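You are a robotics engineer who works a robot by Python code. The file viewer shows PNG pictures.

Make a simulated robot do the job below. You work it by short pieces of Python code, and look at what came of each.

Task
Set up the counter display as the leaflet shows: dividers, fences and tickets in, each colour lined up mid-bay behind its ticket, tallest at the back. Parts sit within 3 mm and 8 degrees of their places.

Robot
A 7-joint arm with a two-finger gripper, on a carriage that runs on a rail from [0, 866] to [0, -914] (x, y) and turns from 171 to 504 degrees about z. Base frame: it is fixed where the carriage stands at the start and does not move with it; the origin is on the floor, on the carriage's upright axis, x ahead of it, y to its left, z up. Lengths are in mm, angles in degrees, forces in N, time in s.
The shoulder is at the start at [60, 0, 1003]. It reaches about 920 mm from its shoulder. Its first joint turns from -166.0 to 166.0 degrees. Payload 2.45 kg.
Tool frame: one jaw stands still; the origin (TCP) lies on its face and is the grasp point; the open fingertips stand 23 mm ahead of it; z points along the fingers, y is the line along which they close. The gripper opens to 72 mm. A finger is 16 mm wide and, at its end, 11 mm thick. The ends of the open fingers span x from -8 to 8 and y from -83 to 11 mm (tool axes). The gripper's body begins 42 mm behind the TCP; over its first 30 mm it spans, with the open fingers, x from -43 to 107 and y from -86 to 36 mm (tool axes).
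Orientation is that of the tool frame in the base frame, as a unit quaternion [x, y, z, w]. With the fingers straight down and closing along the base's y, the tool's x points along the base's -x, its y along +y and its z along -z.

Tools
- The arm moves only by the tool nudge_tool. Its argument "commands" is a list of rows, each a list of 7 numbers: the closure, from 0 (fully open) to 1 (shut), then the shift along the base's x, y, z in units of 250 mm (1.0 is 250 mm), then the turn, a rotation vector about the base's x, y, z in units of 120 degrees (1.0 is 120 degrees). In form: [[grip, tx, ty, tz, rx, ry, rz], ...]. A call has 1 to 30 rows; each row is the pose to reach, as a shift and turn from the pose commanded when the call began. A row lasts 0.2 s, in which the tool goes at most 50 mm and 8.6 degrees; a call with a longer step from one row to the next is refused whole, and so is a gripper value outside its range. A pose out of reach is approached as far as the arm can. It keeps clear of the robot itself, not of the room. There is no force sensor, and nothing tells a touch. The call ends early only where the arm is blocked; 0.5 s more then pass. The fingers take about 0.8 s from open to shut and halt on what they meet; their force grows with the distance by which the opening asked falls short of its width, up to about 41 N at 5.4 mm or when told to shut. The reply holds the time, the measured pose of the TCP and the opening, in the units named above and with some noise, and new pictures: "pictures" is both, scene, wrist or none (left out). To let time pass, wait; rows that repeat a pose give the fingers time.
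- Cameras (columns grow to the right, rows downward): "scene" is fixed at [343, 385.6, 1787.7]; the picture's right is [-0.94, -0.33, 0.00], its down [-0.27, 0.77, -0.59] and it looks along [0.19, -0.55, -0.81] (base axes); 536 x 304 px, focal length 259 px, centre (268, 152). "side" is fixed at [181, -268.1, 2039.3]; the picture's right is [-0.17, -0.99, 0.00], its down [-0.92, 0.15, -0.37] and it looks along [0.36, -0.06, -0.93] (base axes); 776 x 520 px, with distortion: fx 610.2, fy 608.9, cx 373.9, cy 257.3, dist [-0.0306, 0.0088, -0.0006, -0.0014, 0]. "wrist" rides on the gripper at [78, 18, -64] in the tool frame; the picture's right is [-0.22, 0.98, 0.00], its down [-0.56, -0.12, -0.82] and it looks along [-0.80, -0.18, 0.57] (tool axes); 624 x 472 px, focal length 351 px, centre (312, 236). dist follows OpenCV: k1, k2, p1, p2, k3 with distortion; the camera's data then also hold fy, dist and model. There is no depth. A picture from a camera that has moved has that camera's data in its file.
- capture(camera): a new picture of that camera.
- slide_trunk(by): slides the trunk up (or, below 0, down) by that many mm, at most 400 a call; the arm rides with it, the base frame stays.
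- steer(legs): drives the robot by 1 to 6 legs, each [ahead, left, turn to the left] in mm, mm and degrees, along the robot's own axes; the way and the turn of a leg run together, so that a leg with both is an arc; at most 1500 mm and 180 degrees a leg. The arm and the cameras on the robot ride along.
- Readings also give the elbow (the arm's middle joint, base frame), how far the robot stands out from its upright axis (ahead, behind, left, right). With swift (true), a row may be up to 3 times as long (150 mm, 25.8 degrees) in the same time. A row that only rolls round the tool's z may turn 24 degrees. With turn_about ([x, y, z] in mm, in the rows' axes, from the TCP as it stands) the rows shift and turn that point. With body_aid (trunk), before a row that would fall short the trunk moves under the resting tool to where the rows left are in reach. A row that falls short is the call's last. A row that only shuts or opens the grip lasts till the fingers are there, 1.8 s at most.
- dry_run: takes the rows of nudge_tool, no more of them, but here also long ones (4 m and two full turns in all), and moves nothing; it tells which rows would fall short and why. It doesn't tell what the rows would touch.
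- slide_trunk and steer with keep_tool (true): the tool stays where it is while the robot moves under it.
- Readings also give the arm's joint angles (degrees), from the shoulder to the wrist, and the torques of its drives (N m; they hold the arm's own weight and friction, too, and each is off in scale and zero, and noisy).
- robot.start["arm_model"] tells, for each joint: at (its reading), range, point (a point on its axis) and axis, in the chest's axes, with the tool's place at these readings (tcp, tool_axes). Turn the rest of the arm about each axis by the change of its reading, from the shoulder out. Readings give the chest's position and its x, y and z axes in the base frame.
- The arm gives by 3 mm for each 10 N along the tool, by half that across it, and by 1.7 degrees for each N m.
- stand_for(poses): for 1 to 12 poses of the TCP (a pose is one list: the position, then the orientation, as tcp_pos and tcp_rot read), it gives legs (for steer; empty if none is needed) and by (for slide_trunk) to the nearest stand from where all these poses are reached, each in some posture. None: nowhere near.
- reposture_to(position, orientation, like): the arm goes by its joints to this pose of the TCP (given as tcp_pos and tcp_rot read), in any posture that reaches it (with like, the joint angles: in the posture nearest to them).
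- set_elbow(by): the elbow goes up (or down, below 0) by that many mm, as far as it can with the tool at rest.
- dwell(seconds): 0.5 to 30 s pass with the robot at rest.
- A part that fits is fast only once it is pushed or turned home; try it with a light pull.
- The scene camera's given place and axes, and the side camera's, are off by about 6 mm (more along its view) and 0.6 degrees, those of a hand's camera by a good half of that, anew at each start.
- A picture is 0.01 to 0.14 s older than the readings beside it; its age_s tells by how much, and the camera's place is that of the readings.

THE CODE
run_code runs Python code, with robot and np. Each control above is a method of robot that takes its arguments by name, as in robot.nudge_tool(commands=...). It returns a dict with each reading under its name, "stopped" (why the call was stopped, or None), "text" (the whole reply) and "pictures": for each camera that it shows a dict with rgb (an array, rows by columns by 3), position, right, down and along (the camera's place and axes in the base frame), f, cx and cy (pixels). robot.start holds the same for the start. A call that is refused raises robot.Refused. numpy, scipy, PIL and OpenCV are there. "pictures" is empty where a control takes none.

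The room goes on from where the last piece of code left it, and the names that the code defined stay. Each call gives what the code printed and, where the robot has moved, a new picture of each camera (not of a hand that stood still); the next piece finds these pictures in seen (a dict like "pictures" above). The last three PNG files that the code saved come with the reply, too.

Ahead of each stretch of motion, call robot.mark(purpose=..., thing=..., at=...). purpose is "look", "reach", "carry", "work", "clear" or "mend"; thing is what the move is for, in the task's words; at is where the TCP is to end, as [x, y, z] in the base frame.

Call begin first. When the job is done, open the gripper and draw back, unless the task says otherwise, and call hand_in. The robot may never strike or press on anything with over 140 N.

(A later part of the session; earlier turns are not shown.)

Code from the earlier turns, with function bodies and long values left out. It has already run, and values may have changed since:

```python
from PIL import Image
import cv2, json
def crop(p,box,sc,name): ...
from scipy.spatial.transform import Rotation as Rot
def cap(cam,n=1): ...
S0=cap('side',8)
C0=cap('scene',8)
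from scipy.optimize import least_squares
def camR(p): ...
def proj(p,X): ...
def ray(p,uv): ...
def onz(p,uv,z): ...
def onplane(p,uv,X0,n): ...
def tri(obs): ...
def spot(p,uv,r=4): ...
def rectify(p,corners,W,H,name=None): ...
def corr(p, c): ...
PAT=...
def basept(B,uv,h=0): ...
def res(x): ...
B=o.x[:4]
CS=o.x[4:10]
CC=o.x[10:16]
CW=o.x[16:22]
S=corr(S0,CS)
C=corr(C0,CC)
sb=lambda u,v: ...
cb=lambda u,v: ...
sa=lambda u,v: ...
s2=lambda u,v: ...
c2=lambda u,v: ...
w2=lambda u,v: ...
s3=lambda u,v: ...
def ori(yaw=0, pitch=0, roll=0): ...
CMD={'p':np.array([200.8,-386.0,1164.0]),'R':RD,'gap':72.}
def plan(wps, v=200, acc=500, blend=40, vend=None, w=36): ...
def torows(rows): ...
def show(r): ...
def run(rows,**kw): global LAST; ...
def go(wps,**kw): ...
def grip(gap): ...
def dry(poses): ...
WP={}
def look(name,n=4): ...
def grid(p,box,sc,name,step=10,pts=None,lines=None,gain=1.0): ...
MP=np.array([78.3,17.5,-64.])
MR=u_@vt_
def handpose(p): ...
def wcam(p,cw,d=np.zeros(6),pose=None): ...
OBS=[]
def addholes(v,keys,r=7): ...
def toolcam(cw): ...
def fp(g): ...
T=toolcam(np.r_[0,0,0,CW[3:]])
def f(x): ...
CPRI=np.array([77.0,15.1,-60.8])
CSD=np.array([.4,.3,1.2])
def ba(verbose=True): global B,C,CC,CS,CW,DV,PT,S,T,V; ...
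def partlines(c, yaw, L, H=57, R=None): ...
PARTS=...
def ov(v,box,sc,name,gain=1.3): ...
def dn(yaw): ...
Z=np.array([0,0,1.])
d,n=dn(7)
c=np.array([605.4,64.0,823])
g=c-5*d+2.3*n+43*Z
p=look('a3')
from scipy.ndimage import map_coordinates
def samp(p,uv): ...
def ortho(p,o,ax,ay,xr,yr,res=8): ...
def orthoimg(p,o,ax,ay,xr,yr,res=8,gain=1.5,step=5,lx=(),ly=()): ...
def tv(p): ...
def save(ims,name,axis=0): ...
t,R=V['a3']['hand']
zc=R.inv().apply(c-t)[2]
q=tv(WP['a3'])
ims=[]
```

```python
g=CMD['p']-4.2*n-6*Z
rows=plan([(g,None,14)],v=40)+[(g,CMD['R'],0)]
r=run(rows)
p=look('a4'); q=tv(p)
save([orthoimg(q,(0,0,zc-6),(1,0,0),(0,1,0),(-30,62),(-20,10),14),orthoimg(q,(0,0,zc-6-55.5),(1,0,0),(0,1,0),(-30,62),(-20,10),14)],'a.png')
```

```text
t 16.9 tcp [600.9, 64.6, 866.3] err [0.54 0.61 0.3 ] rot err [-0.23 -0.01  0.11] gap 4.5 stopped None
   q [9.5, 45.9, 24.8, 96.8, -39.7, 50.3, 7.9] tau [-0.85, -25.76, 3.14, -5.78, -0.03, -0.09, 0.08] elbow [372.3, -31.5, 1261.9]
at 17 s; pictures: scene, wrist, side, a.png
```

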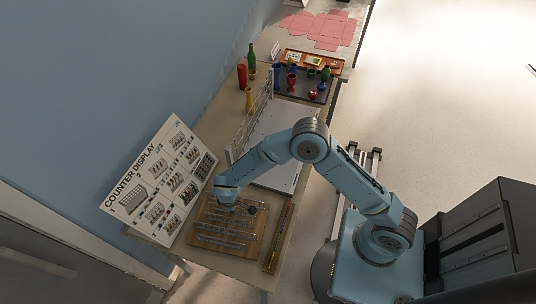

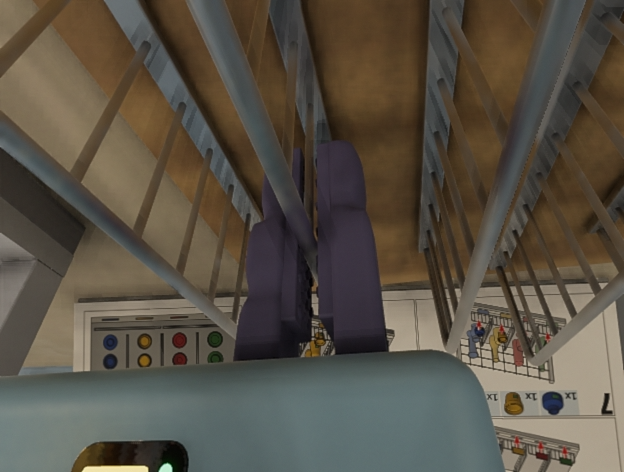

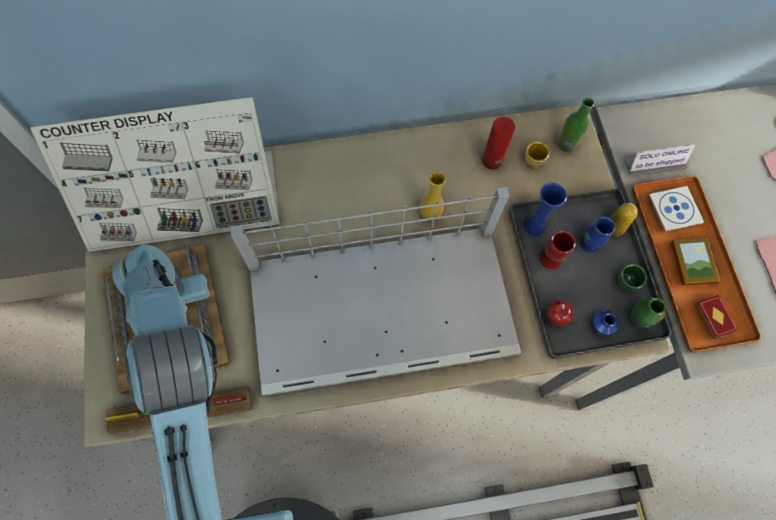

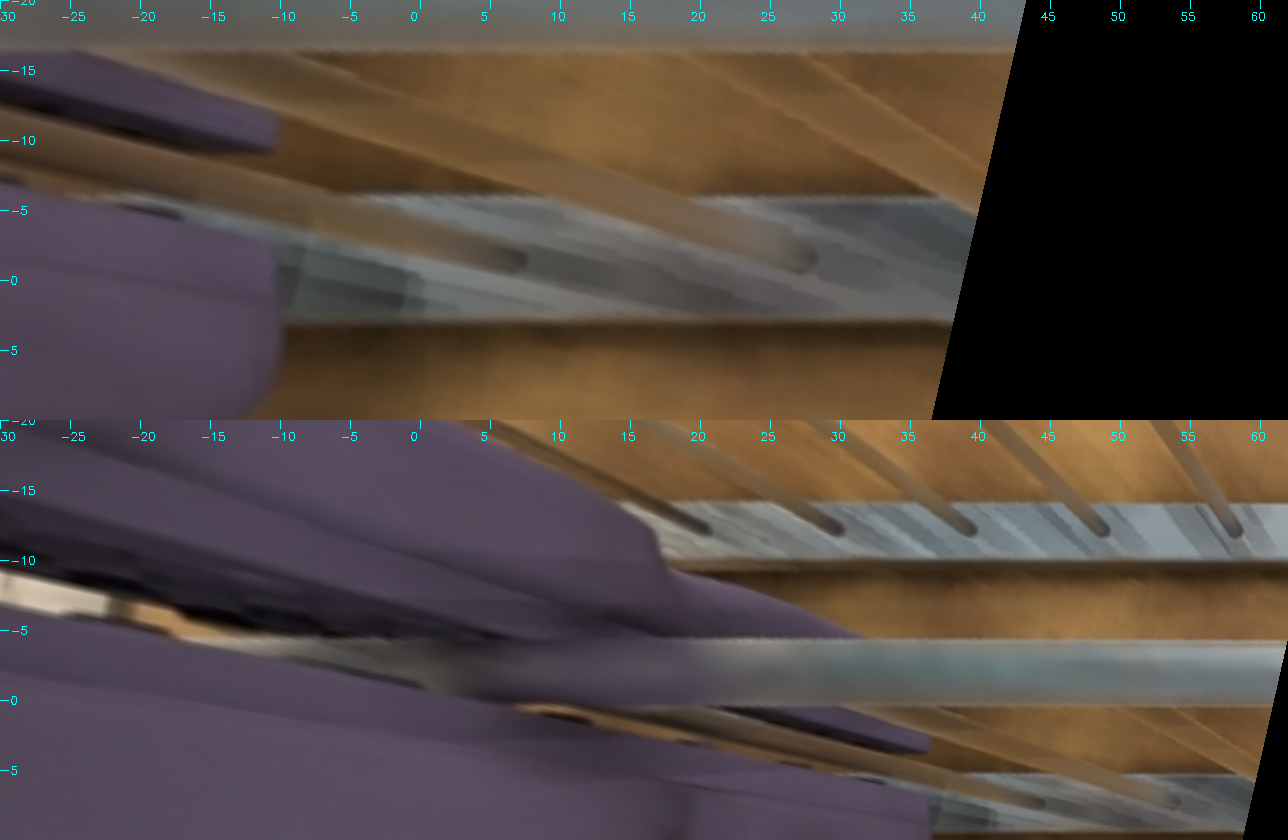

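```python
robot.mark(purpose='carry',thing='first divider',at=[553.3,-467,880])
g=CMD['p'].copy()
r=go([(g+22*Z,None,None,50),(g+80*Z,None,None,150),(g+np.array([-35,-25,108]),ori(6))],v=180,blend=25)
p=look('a5'); q=tv(p); V['a5']=wcam(p,CW)
save([orthoimg(q,(0,0,zc-6),(1,0,0),(0,1,0),(-30,62),(-20,10),14),orthoimg(q,(0,0,zc-6-55.5),(1,0,0),(0,1,0),(-30,62),(-20,10),14)],'a.png')
crop(p,(0,0,624,400),2.5,'b.png')
crop(cap('scene',6),(180,150,300,270),9,'c.png')
```

```text
t 20.5 tcp [565.1, 39.9, 974.4] err [-0.26  0.91  0.4 ] rot err [-0.22 -0.13  0.07] gap 4.5 stopped None
   q [15.2, 32.4, 28.1, 100.6, -35.3, 60.3, -1.2] tau [-1.06, -21.2, 2.86, -7.13, -0.16, 0.09, -0.02] elbow [300.7, -46.6, 1329.7]
at 20 s; pictures: scene, wrist, side, a.png, b.png, c.png
```

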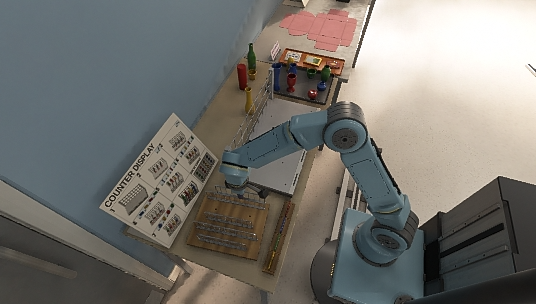

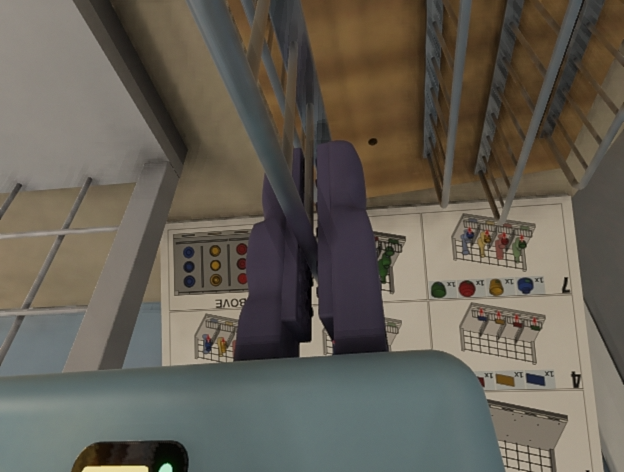

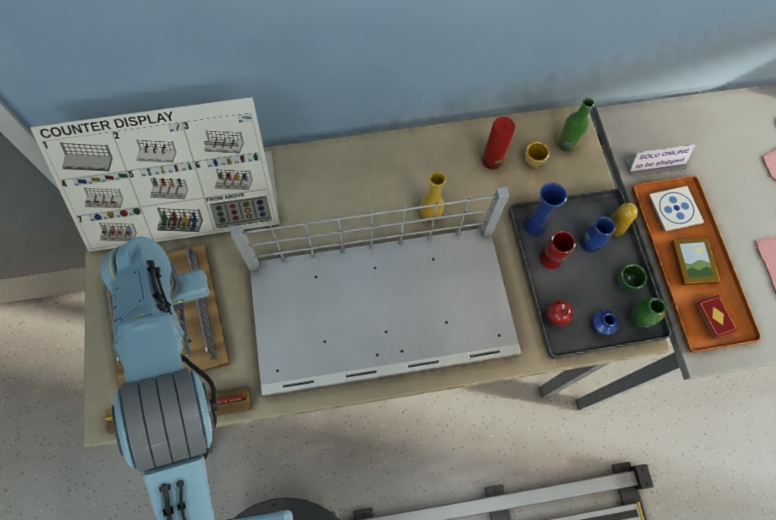

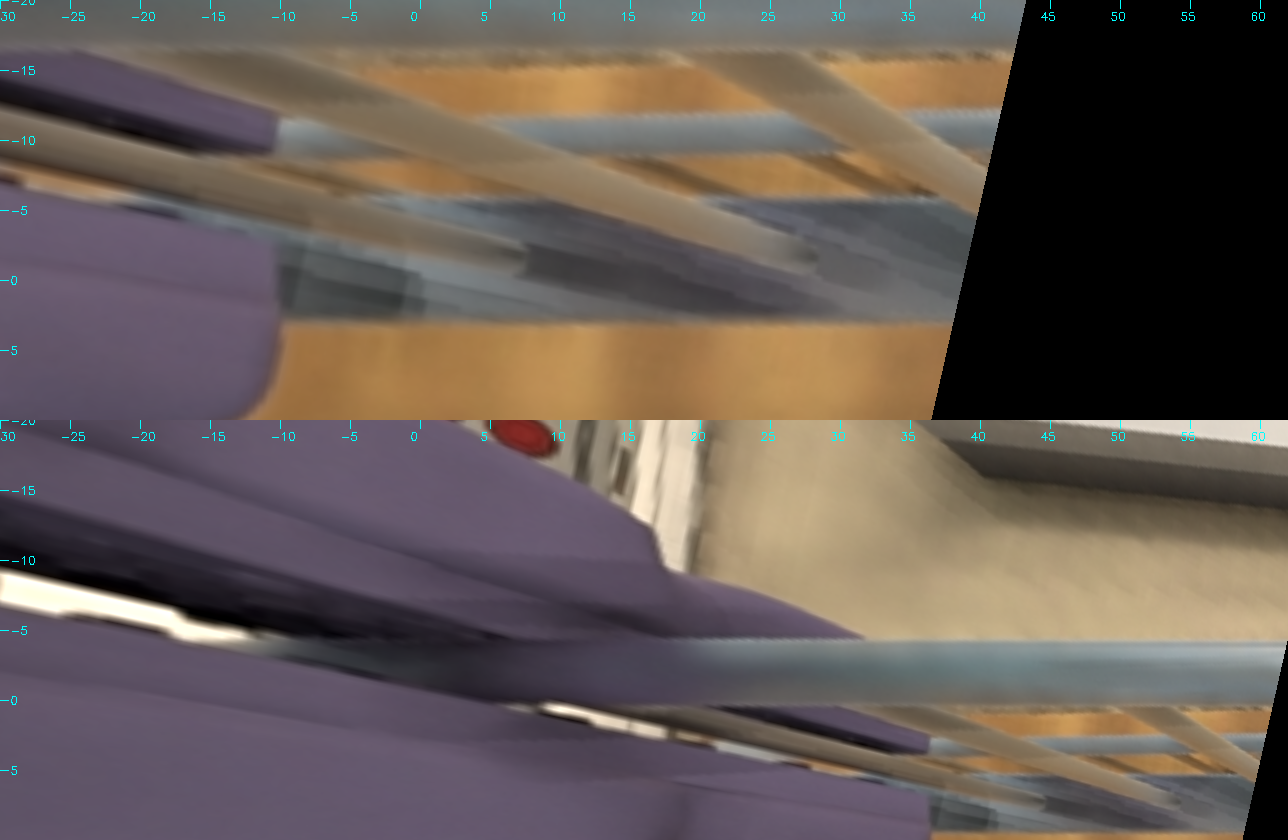

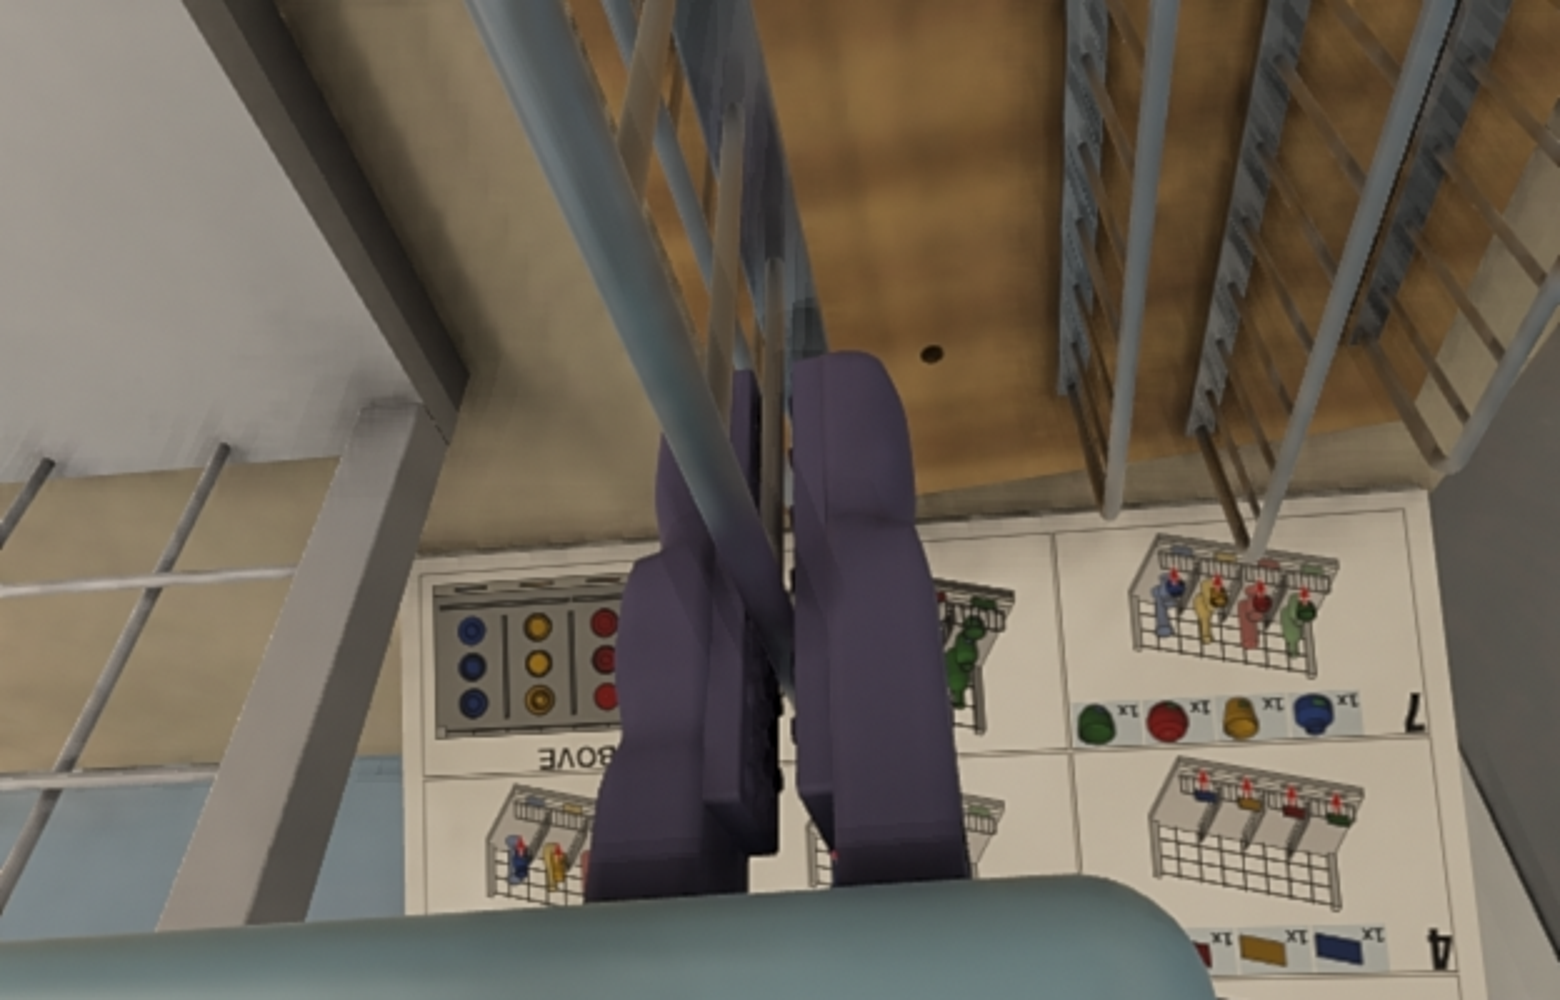

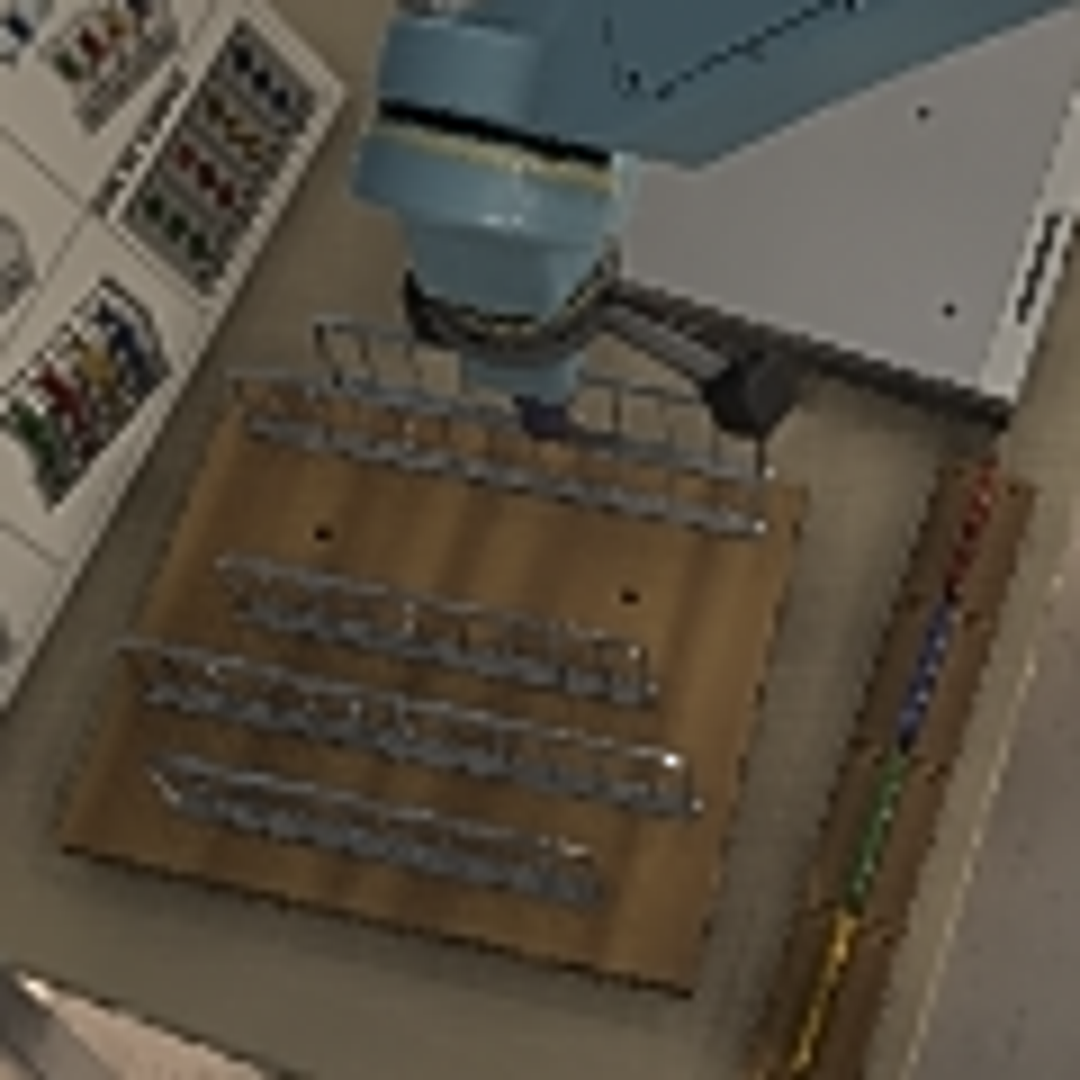

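```python
Cn=cap('scene',6); Cq=corr(Cn,CC)
h1=spot(Cn,(180+323/9,150+533/9),2); h2=spot(Cn,(180+629/9,150+596/9),2); hw_=spot(WP['a5'],(372.7,141.6),7)
for X in (onz(Cq,h1,820.5),onz(Cq,h2,820.5),onz(V['a5'],hw_,820.5),tri([(Cq,h1),(V['a5'],hw_)])[0]): print(X,(X-c)@d,(X-c)@n)
tgt=basept(B,(115,-125))+np.array([-3.6,1.6,45]); print(tgt)
r=go([((535,-110,975),ori(3)),(tgt+np.array([-8,60,85]),ori(0.2)),(tgt+38*Z,ori(-0.1),None,130)],v=220,blend=70)
p=look('a6'); V['a6']=wcam(p,CW)
GR={'g%d'%i:(231,62.5*(3-i)) for i in range(7)}
grid(p,(0,0,624,400),2.5,'a.png',step=50,pts=proj(V['a6'],[basept(B,v) for v in list(GR.values())+[PAT['bL'],PAT['bM'],PAT['bR']]]))
```

```text
[674.53  73.02 820.5 ] 69.71657483758212 0.5227831568188493
[535.14  55.1  820.5 ] -70.82045609622585 -0.27310224485531864
[672.47  72.25 820.5 ] 67.57834433820013 0.01820605340248334
[675.04  72.58 817.57] 70.16396526189678 0.0297843352014961
[ 553.3  -467.2   880.37]
t 24.5 tcp [553.3, -466.5, 919.4] err [0.   0.7  1.03] rot err [-0.34  0.   -0.13] gap 4.5 stopped None
   q [51.3, 59.0, 19.4, 54.1, -41.3, 81.9, -57.7] tau [-0.66, -31.27, 1.7, -8.27, -0.16, -0.03, 0.0] elbow [300.2, -277.0, 1180.1]
at 24 s; pictures: scene, wrist, side, a.png
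```

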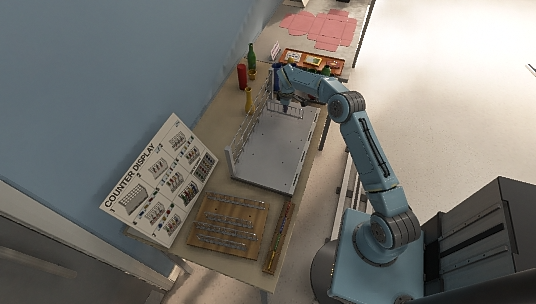

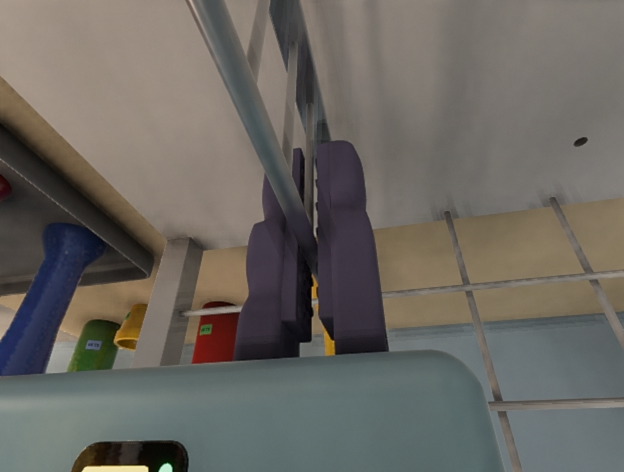

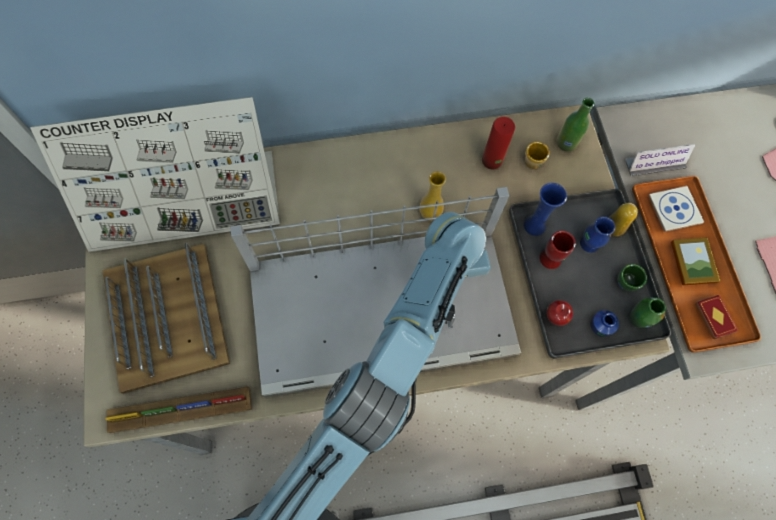

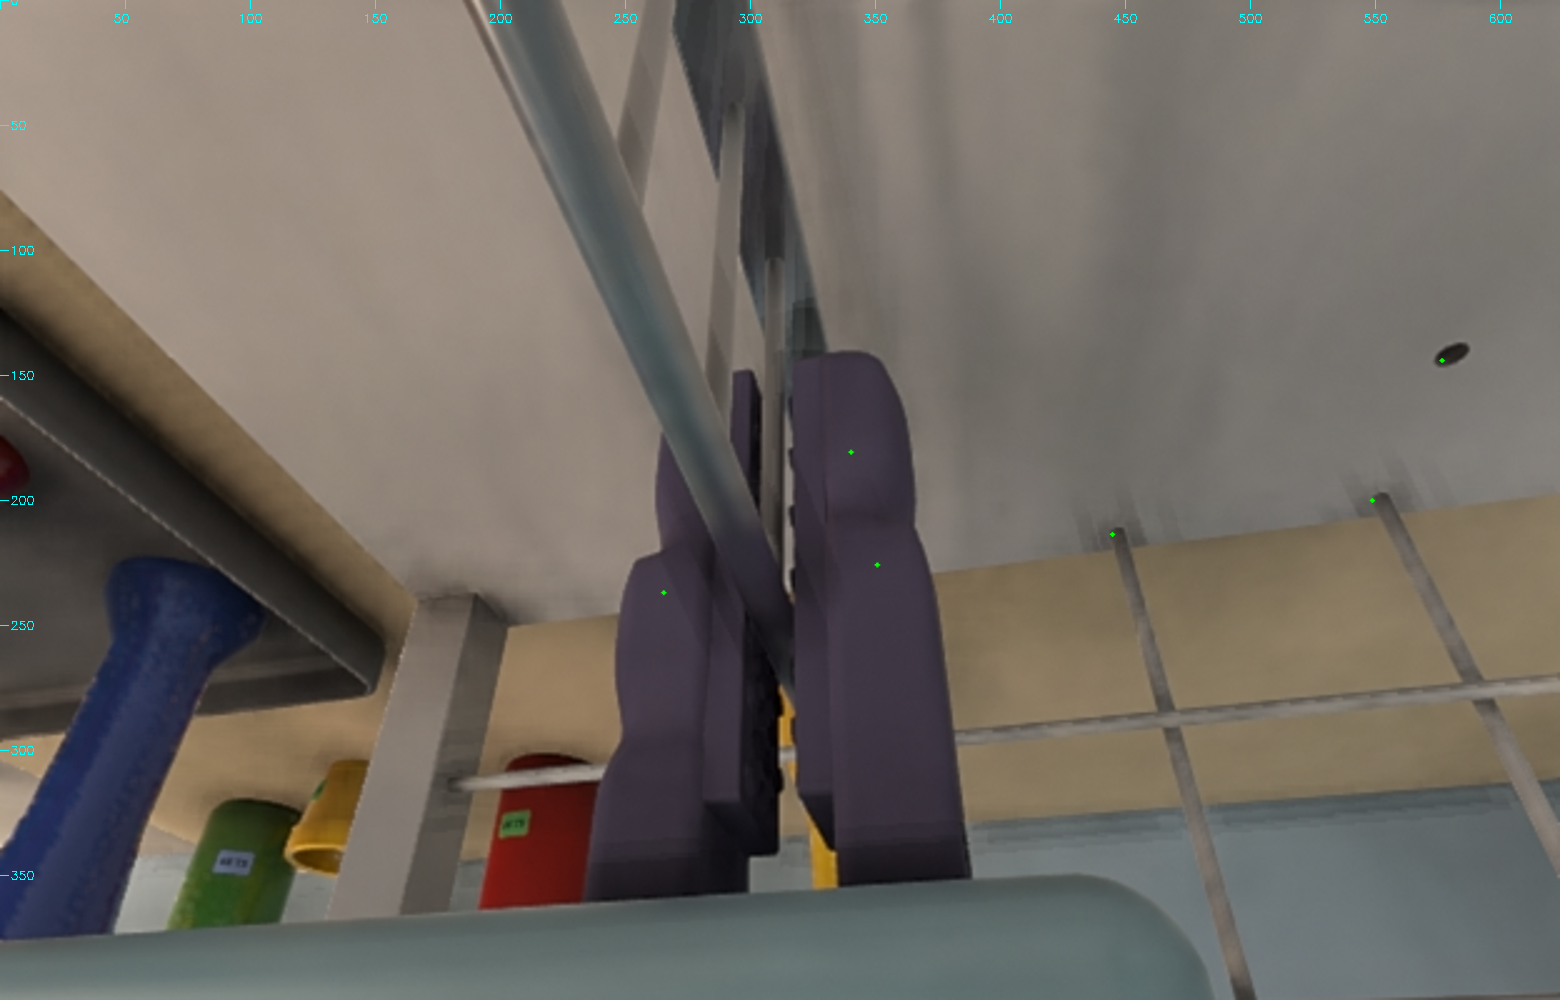

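```python
from scipy.ndimage import gaussian_filter1d
def handmask(p):
    a=p['fl']; m=np.zeros(a.shape[:2],np.uint8)
    if a.shape[1]!=624: return m
    cv2.fillPoly(m,[np.int32([(0,370),(440,343),(490,370),(510,472),(0,472)]),np.int32([(312,135),(365,135),(395,360),(312,360)])],1)
    gp=p['rd']['finger_gap']
    P=[(x,y,z) for x in(9,-9) for y in(-gp+1,-gp-13) for z in (24,0)]+[(x,y,-35) for x in(9,-9) for y in(-gp+1,-gp-21)]
    cv2.fillPoly(m,[cv2.convexHull(np.int32(proj(T,P)))],1)
    return cv2.dilate(m,np.ones((5,5),np.uint8))
def wirepts(q,P0,P1,r,N=12,search=5,extra=None):
    out=[];m=handmask(q) if 'rd' in q else np.zeros(q['rgb'].shape[:2])
    if extra is not None: m=m|extra
    H,W_=m.shape; P0=np.array(P0,float);P1=np.array(P1,float); e=(P1-P0)/np.linalg.norm(P1-P0)
    for t in np.linspace(0,1,N):
        X=P0+(P1-P0)*t; dep=(X-q['position'])@q['along']
        if dep<20: continue
        u,u2=proj(q,[X,X+e*.1]); a=(u2-u)/np.linalg.norm(u2-u); nn=np.array([-a[1],a[0]])
        vv=X-q['position']; side=np.cross(e,vv); side/=np.linalg.norm(side)
        rp=abs((proj(q,X+side*r)[0]-u)@nn)
        ss=np.arange(-rp-search-2,rp+search+2,.1); ends=[u+nn*ss[0],u,u+nn*ss[-1]]
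        if any(not(3<w[0]<W_-3 and 3<w[1]<H-3) or m[int(w[1]),int(w[0])] for w in ends): continue
        pr=np.mean([samp(q,u+a*k+nn*ss[:,None]) for k in(-2,-1,0,1,2)],0); pr=np.log(pr+5)
        pr=np.c_[pr.mean(1)*.35,pr[:,0]-pr[:,2]]
        g=np.linalg.norm(gaussian_filter1d(pr,5,axis=0,order=1),axis=1)
        ts=np.arange(-search,search,.05); sc=np.sqrt(np.interp(ts-rp,ss,g)*np.interp(ts+rp,ss,g))
        out.append((u+nn*ts[sc.argmax()],ts[sc.argmax()],sc.max()*100))
    return out
GX=231.;GY=62.5
for v in ['w0','a1','a2','a5','a6']:
    for i in range(7):
        o=wirepts(V[v],basept(B,(GX,GY*(3-i)),10),basept(B,(GX,GY*(3-i)),150),1.6,N=9,search=6)
        if o: print(v,i,[round(x[1],1) for x in o])
save([orthoimg(V[v],basept(B,(GX,0)),(0,-1,0),(0,0,-1),(-280,280),(-190,10),2.6,gain=1.2,step=20) for v in('S','a1','a6')],'a.png')
```

```text
w0 0 [np.float64(-0.3), np.float64(0.2), np.float64(0.2), np.float64(3.1), np.float64(4.9), np.float64(-3.5), np.float64(-0.5), np.float64(-0.1), np.float64(4.6)]
w0 1 [np.float64(1.0), np.float64(-0.1), np.float64(-0.1), np.float64(-0.1), np.float64(-0.1), np.float64(1.4), np.float64(-0.7), np.float64(-0.3), np.float64(0.2)]
w0 2 [np.float64(-0.4), np.float64(0.2), np.float64(-0.1), np.float64(-0.3), np.float64(-0.0), np.float64(-0.0), np.float64(-1.3), np.float64(-0.1), np.float64(-0.2)]
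w0 3 [np.float64(-0.3), np.float64(-0.1), np.float64(0.1), np.float64(-0.2), np.float64(0.2), np.float64(0.1), np.float64(-0.9), np.float64(0.2), np.float64(0.1)]
w0 6 [np.float64(0.4), np.float64(0.3), np.float64(1.8), np.float64(0.0), np.float64(0.3), np.float64(0.4), np.float64(0.7), np.float64(0.3), np.float64(0.4)]
a1 0 [np.float64(-3.8)]
a1 1 [np.float64(-0.8), np.float64(0.2), np.float64(0.1), np.float64(0.6), np.float64(0.3), np.float64(0.7), np.float64(-0.0), np.float64(0.2)]
a1 5 [np.float64(-0.8), np.float64(0.4), np.float64(0.2), np.float64(4.3), np.float64(0.5), np.float64(0.4), np.float64(5.3), np.float64(0.4)]
a1 6 [np.float64(-0.6), np.float64(1.0), np.float64(0.6), np.float64(4.1), np.float64(3.5), np.float64(3.0), np.float64(-0.1), np.float64(-0.7)]
a2 1 [np.float64(-0.4), np.float64(-0.5), np.float64(-0.0), np.float64(-0.0), np.float64(1.0), np.float64(-0.0), np.float64(0.6)]
a2 2 [np.float64(-0.2), np.float64(-0.2), np.float64(0.0), np.float64(0.2), np.float64(0.6), np.float64(2.2), np.float64(-4.3)]
a5 0 [np.float64(-0.1), np.float64(0.4), np.float64(0.4), np.float64(1.9), np.float64(1.9), np.float64(0.6), np.float64(-1.2)]
a5 1 [np.float64(0.4)]
a6 3 [np.float64(-3.5), np.float64(-3.7), np.float64(-4.0), np.float64(-4.3), np.float64(-4.6)]
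a6 4 [np.float64(-2.3), np.float64(-3.1), np.float64(-2.5), np.float64(-2.7), np.float64(-2.6)]
at 24 s; pictures: a.png
```

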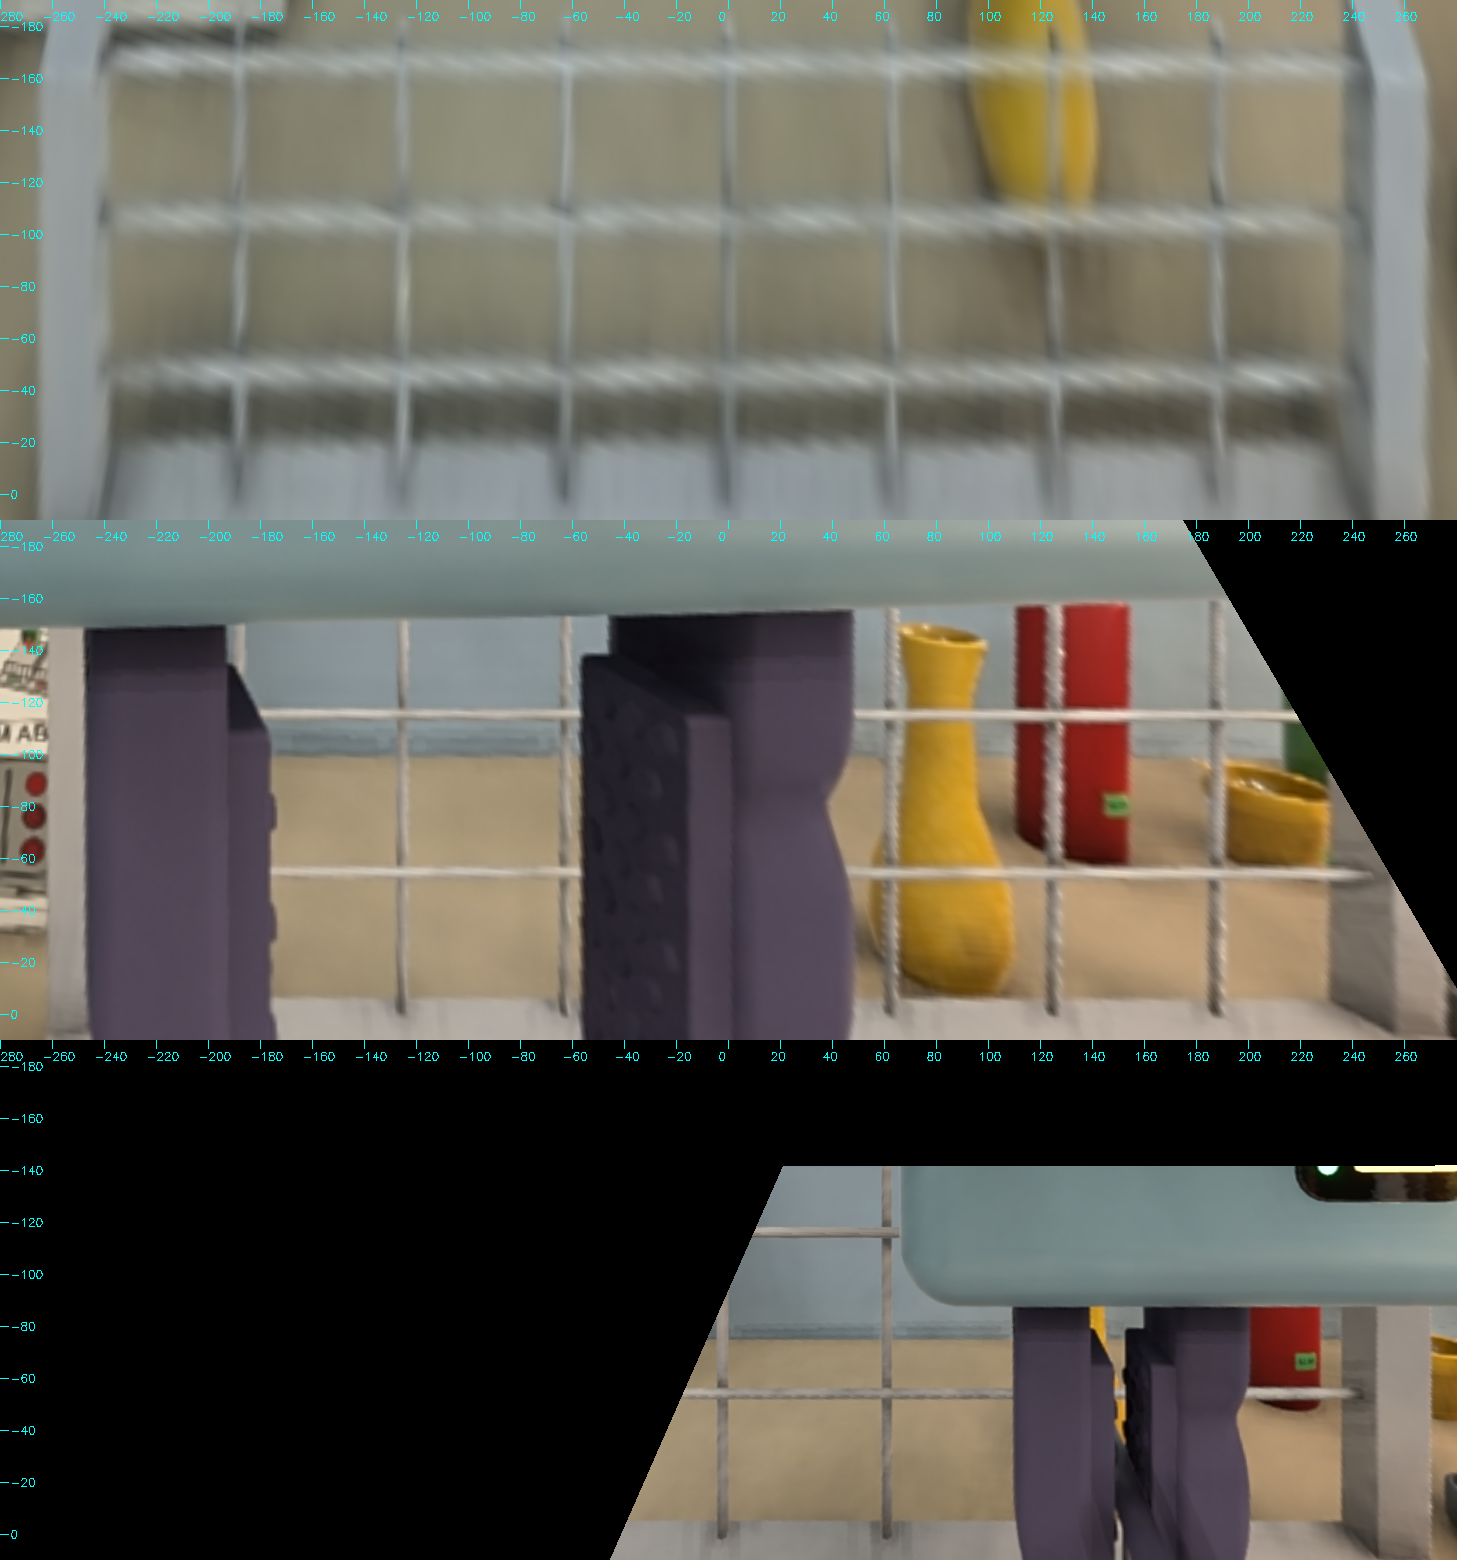

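```python
GP=np.array([231.,227.6,57.,118.,179.]); LOBS=[]
def gline(name,B,GP):
    i=int(name[1])
    if name[0]=='v': return basept(B,(GP[0],62.5*(3-i)),10),basept(B,(GP[0],62.5*(3-i)),170)
    return basept(B,(GP[1],228),GP[2+i]),basept(B,(GP[1],-228),GP[2+i])
def addlines(v,search=5,extra=None,verbose=True):
    q=V[v]; k=0
    for name in ['v%d'%i for i in range(7)]+['h0','h1','h2']:
        o=wirepts(q,*gline(name,B,GP),1.7,N=14 if name[0]=='v' else 32,search=search,extra=extra)
        if len(o)<3: continue
        ts=np.array([x[1] for x in o]); md=np.median(ts); ok=[x for x in o if abs(x[1]-md)<1.2]
        if len(ok)<3 or len(ok)<.45*len(o): continue
        if verbose: print(v,name,len(ok),round(md,2),end='; ')
        for x in ok: LOBS.append((v,name,x[0],.25*np.sqrt(len(ok)/2)))
    print()
def lineres(q,B,GP,obs):
    r=[];L={}
    for o in obs:
        if o[1] not in L:
            P0,P1=gline(o[1],B,GP); nn=camR(q)@np.cross(P0-q['position'],P1-q['position']); L[o[1]]=nn/np.linalg.norm(nn[:2])
        nn=L[o[1]]; r.append((nn[0]*(o[2][0]-q['cx'])+nn[1]*(o[2][1]-q['cy'])+nn[2]*q['f'])/o[3])
    return np.array(r)
HSD=np.array([.6,.6,.6,.1,.1,.1])
def ba(verbose=True):
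    global B,CS,CC,CW,S,C,PT,DV,T,GP
    views=sorted(({o[0] for o in OBS}|{o[0] for o in LOBS})-{'S','C'}); names=sorted({o[1] for o in OBS}-set(PAT))
    def cams(x):
        V={'S':corr(S0,x[4:10]),'C':corr(C0,x[10:16])}
        for i,v in enumerate(views): V[v]=wcam(WP[v],x[16:22],x[27+6*i:33+6*i])
        return V
    n0=27+6*len(views); x0=np.r_[B,CS,CC,CW,GP,np.ravel([DV.get(v,np.zeros(6)) for v in views])]; V0=cams(x0)
    x0=np.r_[x0,np.ravel([tri([(V0[o[0]],o[2]) for o in OBS if o[1]==n])[0] for n in names])]
    by={v:[o for o in OBS if o[0]==v] for v in V0}; by={v:o for v,o in by.items() if o}; lby={v:[o for o in LOBS if o[0]==v] for v in views}
    def f(x):
        V=cams(x); P={k:basept(x[:4],PAT[k]) for k in PAT}; P.update({n:x[n0+3*i:n0+3*i+3] for i,n in enumerate(names)}); r=[]
        for v,os_ in by.items(): r.append(((proj(V[v],[P[o[1]] for o in os_])-np.array([o[2] for o in os_]))/np.array([o[3] for o in os_])[:,None]).ravel())
        for v,os_ in lby.items(): r.append(lineres(V[v],x[:4],x[22:27],os_))
        r+=[x[4:10]/[4,4,7,.4,.4,.4],x[10:16]/[4,4,9,.4,.4,.4],(MP+MR.T@x[16:19]-CPRI)/CSD,x[19:22]/.3,x[27:n0]/np.tile(HSD,len(views)),(x[22:27]-[231,227.6,57,118,179])/5]
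        return np.concatenate(r)
    o=least_squares(f,x0,loss='soft_l1',f_scale=2.5); x=o.x; V.update(cams(x)); B,CS,CC,CW,GP=x[:4],x[4:10],x[10:16],x[16:22],x[22:27]; S,C=V['S'],V['C']; T=toolcam(CW)
    PT={n:x[n0+3*i:n0+3*i+3] for i,n in enumerate(names)}; DV={v:x[27+6*i:33+6*i] for i,v in enumerate(views)}
    sd=np.sqrt(np.diag(np.linalg.inv(o.jac.T@o.jac)))
    print('B',B,sd[:4],'GP',GP,'\nCW',CW,sd[16:22],T['position'],'\nCS',CS,'CC',CC,'chi2',2*o.cost,len(o.fun)-len(x))
    if verbose:
        for v in DV: print(v,DV[v], 'hand-cmd',V[v]['hand'][0]-WP[v]['cmd']['p'],np.degrees((V[v]['hand'][1]*WP[v]['cmd']['R'].inv()).as_rotvec()))
    i=0
    for v,os_ in by.items():
        for ob in os_:
            if np.abs(o.fun[i:i+2]).max()>2.5: print('  big',v,ob[1],o.fun[i:i+2]*ob[3])
            i+=2
for v in ['w0','a1','a2','a5','a6']: addlines(v,7)
addholes('a6',['bM'],11)
OBS[:]=[o for o in OBS if o[1]!='d1pb']
ba()
def inhand(v,X): t,R=V[v]['hand']; return R.inv().apply(np.array(X)-t)
print(inhand('a6',[basept(B,PAT['bR']),basept(B,PAT['fR']),basept(B,(115,-125))]))
```

```text
w0 v1 13 -0.13; w0 v2 14 -0.05; w0 v3 14 0.1; w0 v6 11 0.37; w0 h0 20 0.4; w0 h1 14 0.85; w0 h2 18 1.67; 
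a1 v1 11 0.15; a1 v5 10 0.35; a1 v6 7 0.8; a1 h0 15 0.4; a1 h1 11 1.1; 
a2 v1 10 0.25; a2 v2 9 0.1; a2 h0 9 0.6; a2 h1 7 1.8; 
a5 v0 10 0.9; a5 h0 6 2.42; a5 h1 4 5.22; 
a6 v3 6 -3.85; a6 v4 7 -2.55; a6 h0 9 1.8; a6 h1 3 3.9; 
a6 bM [580.82 141.72] [ 3.98 -2.49]
B [ 441.24 -343.57  835.14   -0.17] [0.62 0.53 1.25 0.08] GP [230.78 227.99  56.12 116.18 175.87] 
CW [-2.06 -1.49  3.33 -0.16 -0.28  0.11] [0.3  0.99 0.75 0.08 0.09 0.07] [ 76.92  15.08 -60.87] 
CS [ 0.72  3.2  -0.5   0.   -0.09 -0.26] CC [  1.22   3.52 -15.3   -0.28  -0.08   0.05] chi2 160.19905959237462 323
a1 [-0.26  0.02 -0.55  0.14  0.05  0.05] hand-cmd [0.34 0.99 0.24] [-0.19  0.19  0.21]
a2 [ 0.05  0.4   0.34  0.02 -0.04 -0.09] hand-cmd [0.24 0.62 0.51] [-0.2  -0.05 -0.01]
a5 [ 0.09  0.09  0.86 -0.09 -0.01  0.02] hand-cmd [0.28 1.45 0.23] [-0.31 -0.17  0.13]
a6 [ 0.87 -0.8  -0.41 -0.02 -0.02 -0.05] hand-cmd [0.05 0.13 0.43] [-0.27 -0.06 -0.21]
w0 [-0.55  0.14 -0.14 -0.04  0.02  0.03] hand-cmd [-0.49  0.51 -0.48] [ 0.04 -0.01  0.01]
  big S fL [ 0.03 -0.41]
  big a1 fL [0.27 0.59]
  big a1 fM [0.56 0.53]
  big a1 F2 [-0.17 -0.52]
  big a1 F3 [-0.26 -0.51]
[[-72.43  -1.26  83.76]
 [ 67.57  -1.61  83.6 ]
 [ -2.43  -1.44  83.68]]
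at 24 s; pictures: none, as the robot has not moved
```

```python
def correction(v,cin,yawin,cw_,yaww):
    # part centre cin (tool), its heading yawin (deg, +: far end toward tool +y); wanted world centre and heading
    t,R=V[v]['hand']; cm=WP[v]['cmd']
    ax=R.apply([-np.cos(np.radians(yawin)),np.sin(np.radians(yawin)),0]); dy=(yaww-np.degrees(np.arctan2(ax[1],ax[0]))+90)%180-90
    Rz=Rot.from_euler('z',dy,degrees=True); now=t+(Rz*R).apply(cin); e=np.array(cw_)-now
    print('shift',e,'dyaw',round(dy,2)); return cm['p']+e,Rz*cm['R']
seat,Rs=correction('a6',(-3.65,-1.5,43),-0.17,basept(B,(115,-125),3),B[3]); print(seat)
r=go([(seat+24*Z,Rs,None,60),(seat+6*Z,None,None,30)],blend=8)
p=look('a7'); q=tv(p); V['a7']=wcam(p,CW)
def held(p,name='a.png',zf=43): q=tv(p); save([orthoimg(q,(0,0,zf),(1,0,0),(0,1,0),(-30,62),(-12,10),14),orthoimg(q,(0,0,zf-55.5),(1,0,0),(0,1,0),(-30,62),(-12,10),14)],name)
held(p)
```

```text
shift [ -1.18  -0.14 -37.68] dyaw 0.31
[ 552.11 -467.34  880.69]
t 27.8 tcp [551.7, -466.8, 886.2] err [-0.41  0.54 -0.49] rot err [-0.11 -0.11  0.13] gap 4.5 stopped None
   q [51.5, 60.9, 19.4, 56.1, -40.4, 77.3, -56.0] tau [-0.64, -32.38, 2.25, -7.91, -0.08, -0.08, 0.03] elbow [300.8, -282.5, 1170.1]
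at 28 s; pictures: scene, wrist, side, a.png
```

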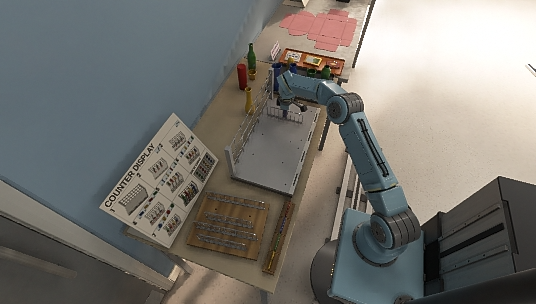

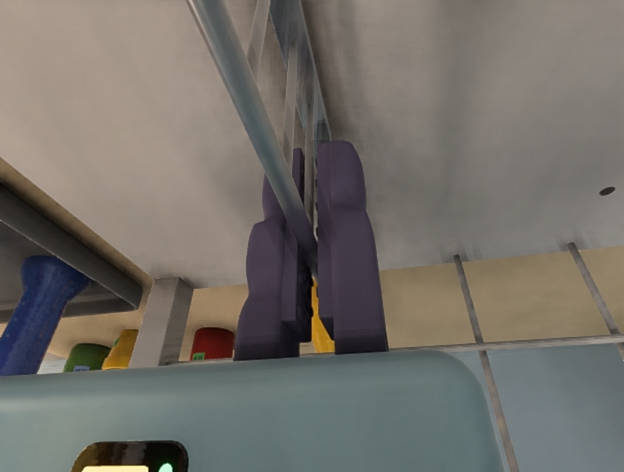

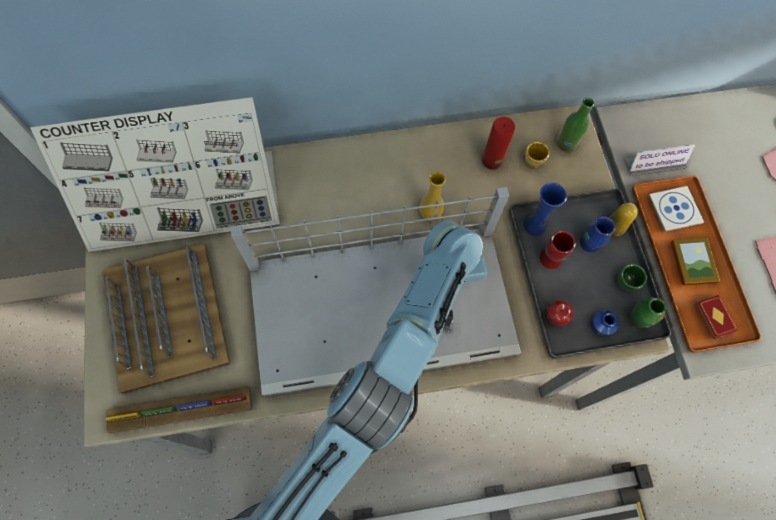

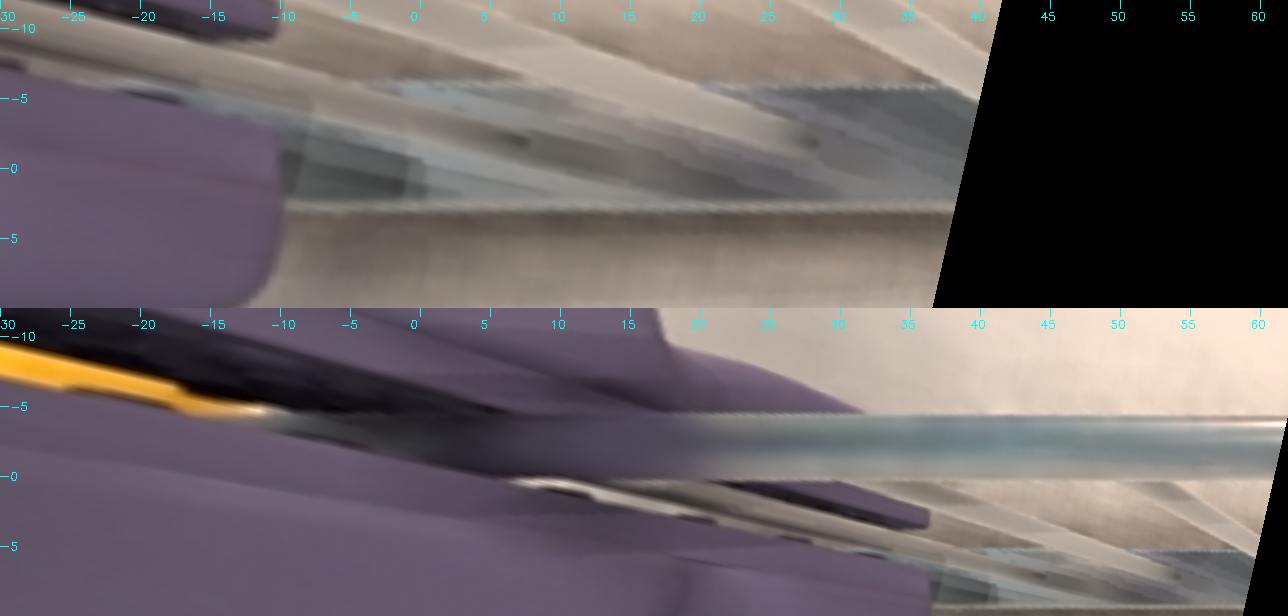

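```python
AM=robot.start['arm_model']
def fk(qs,r):
    R=np.eye(3);t=np.zeros(3);pts=[];axs=[]
    for i in range(7):
        p=R@np.array(AM['point'][i])+t; a=R@np.array(AM['axis'][i]); pts.append(p);axs.append(a)
        Q=Rot.from_rotvec(a*np.radians(qs[i]-AM['at'][i])).as_matrix(); t=Q@(t-p)+p; R=Q@R
    ch=np.array(r['chest position']); A=np.array(r['chest axes']).T
    return ch+A@(R@np.array(AM['tcp'])+t), ch+np.array(pts)@A.T, np.array(axs)@A.T
def force(r,r0):
    x,pts,axs=fk(r['joint angles'],r); J=np.array([np.r_[np.cross(a,(x-p)/1000),a] for p,a in zip(pts,axs)])
    dt=np.array(r['joint torques'])-np.array(r0['joint torques']); w=1/np.array([.3,.5,.3,.3,.1,.1,.1])
    A=np.vstack([J*w[:,None],np.diag([.02,.02,.02,1,1,1])]); return -np.linalg.lstsq(A,np.r_[dt*w,np.zeros(6)],rcond=None)[0]
def locate(v,holes=(),search=6,quiet=True,r=11):
    # hand pose of a new view from grid wires and holes, the rest held fixed
    p=WP[v]; V[v]=wcam(p,CW); d_=np.zeros(6)
    for it in range(2):
        LOBS[:]=[o for o in LOBS if o[0]!=v]; OBS[:]=[o for o in OBS if not(o[0]==v and o[1] in PAT)]
        addlines(v,search if it==0 else 3,verbose=not quiet)
        for k in holes:
            u=proj(V[v],basept(B,PAT[k]))[0]; OBS.append((v,k,spot(p,u,r),.25))
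        lo=[o for o in LOBS if o[0]==v]; po=[o for o in OBS if o[0]==v and o[1] in PAT]
        def f(x):
            q=wcam(p,CW,x); return np.concatenate([lineres(q,B,GP,lo),x/[.8,.8,.8,.1,.1,.1] if not p.get('loose') else x/[2,2,2,.3,.3,.3]]+[(proj(q,basept(B,PAT[o[1]]))[0]-o[2])/o[3] for o in po])
        o=least_squares(f,d_,loss='soft_l1',f_scale=2.5); d_=o.x; V[v]=wcam(p,CW,d_)
    DV[v]=d_; t,R=V[v]['hand']
    print(v,'n',len(lo),len(po),'chi2',round(2*o.cost,1),'d',d_,'hand',t,'-cmd',t-p['cmd']['p'],np.degrees((R*p['cmd']['R'].inv()).as_rotvec()),'sd',np.sqrt(np.diag(np.linalg.inv(o.jac.T@o.jac))))
locate('a7',['bM']); r0=LAST
robot.mark(purpose='work',thing='first divider: press home',at=(seat-4*Z).round(1).tolist())
r=go([(seat-4*Z,None,None,25)]); print(force(r,r0))
p=look('a8'); locate('a8',['bM'],r=9); held(p)
```

```text
a7 n 14 1 chi2 9.4 d [ 0.56 -0.44 -0.05 -0.11  0.   -0.01] hand [ 552.5  -467.3   886.38] -cmd [ 0.39  0.04 -0.31] [-0.19 -0.1   0.04] sd [0.3  0.21 0.26 0.08 0.09 0.08]
t 31.3 tcp [552.8, -466.5, 881.9] err [0.69 0.84 5.21] rot err [-0.34 -0.12  0.02] gap 4.5 stopped None
   q [51.5, 61.3, 19.3, 56.2, -40.4, 76.7, -55.6] tau [0.73, -24.05, 1.13, -4.21, -0.11, -0.14, 0.06] elbow [302.5, -287.3, 1165.4]
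[ 2.45  0.11 12.53  0.03  0.51  0.01]


a8 n 11 1 chi2 5.2 d [ 0.55 -0.34 -0.68  0.05  0.04 -0.02] hand [ 552.93 -466.99  881.42] -cmd [0.81 0.35 4.73] [-0.25 -0.03  0.01] sd [0.3  0.21 0.26 0.08 0.09 0.08]
at 31 s; pictures: scene, wrist, side, a.png
```

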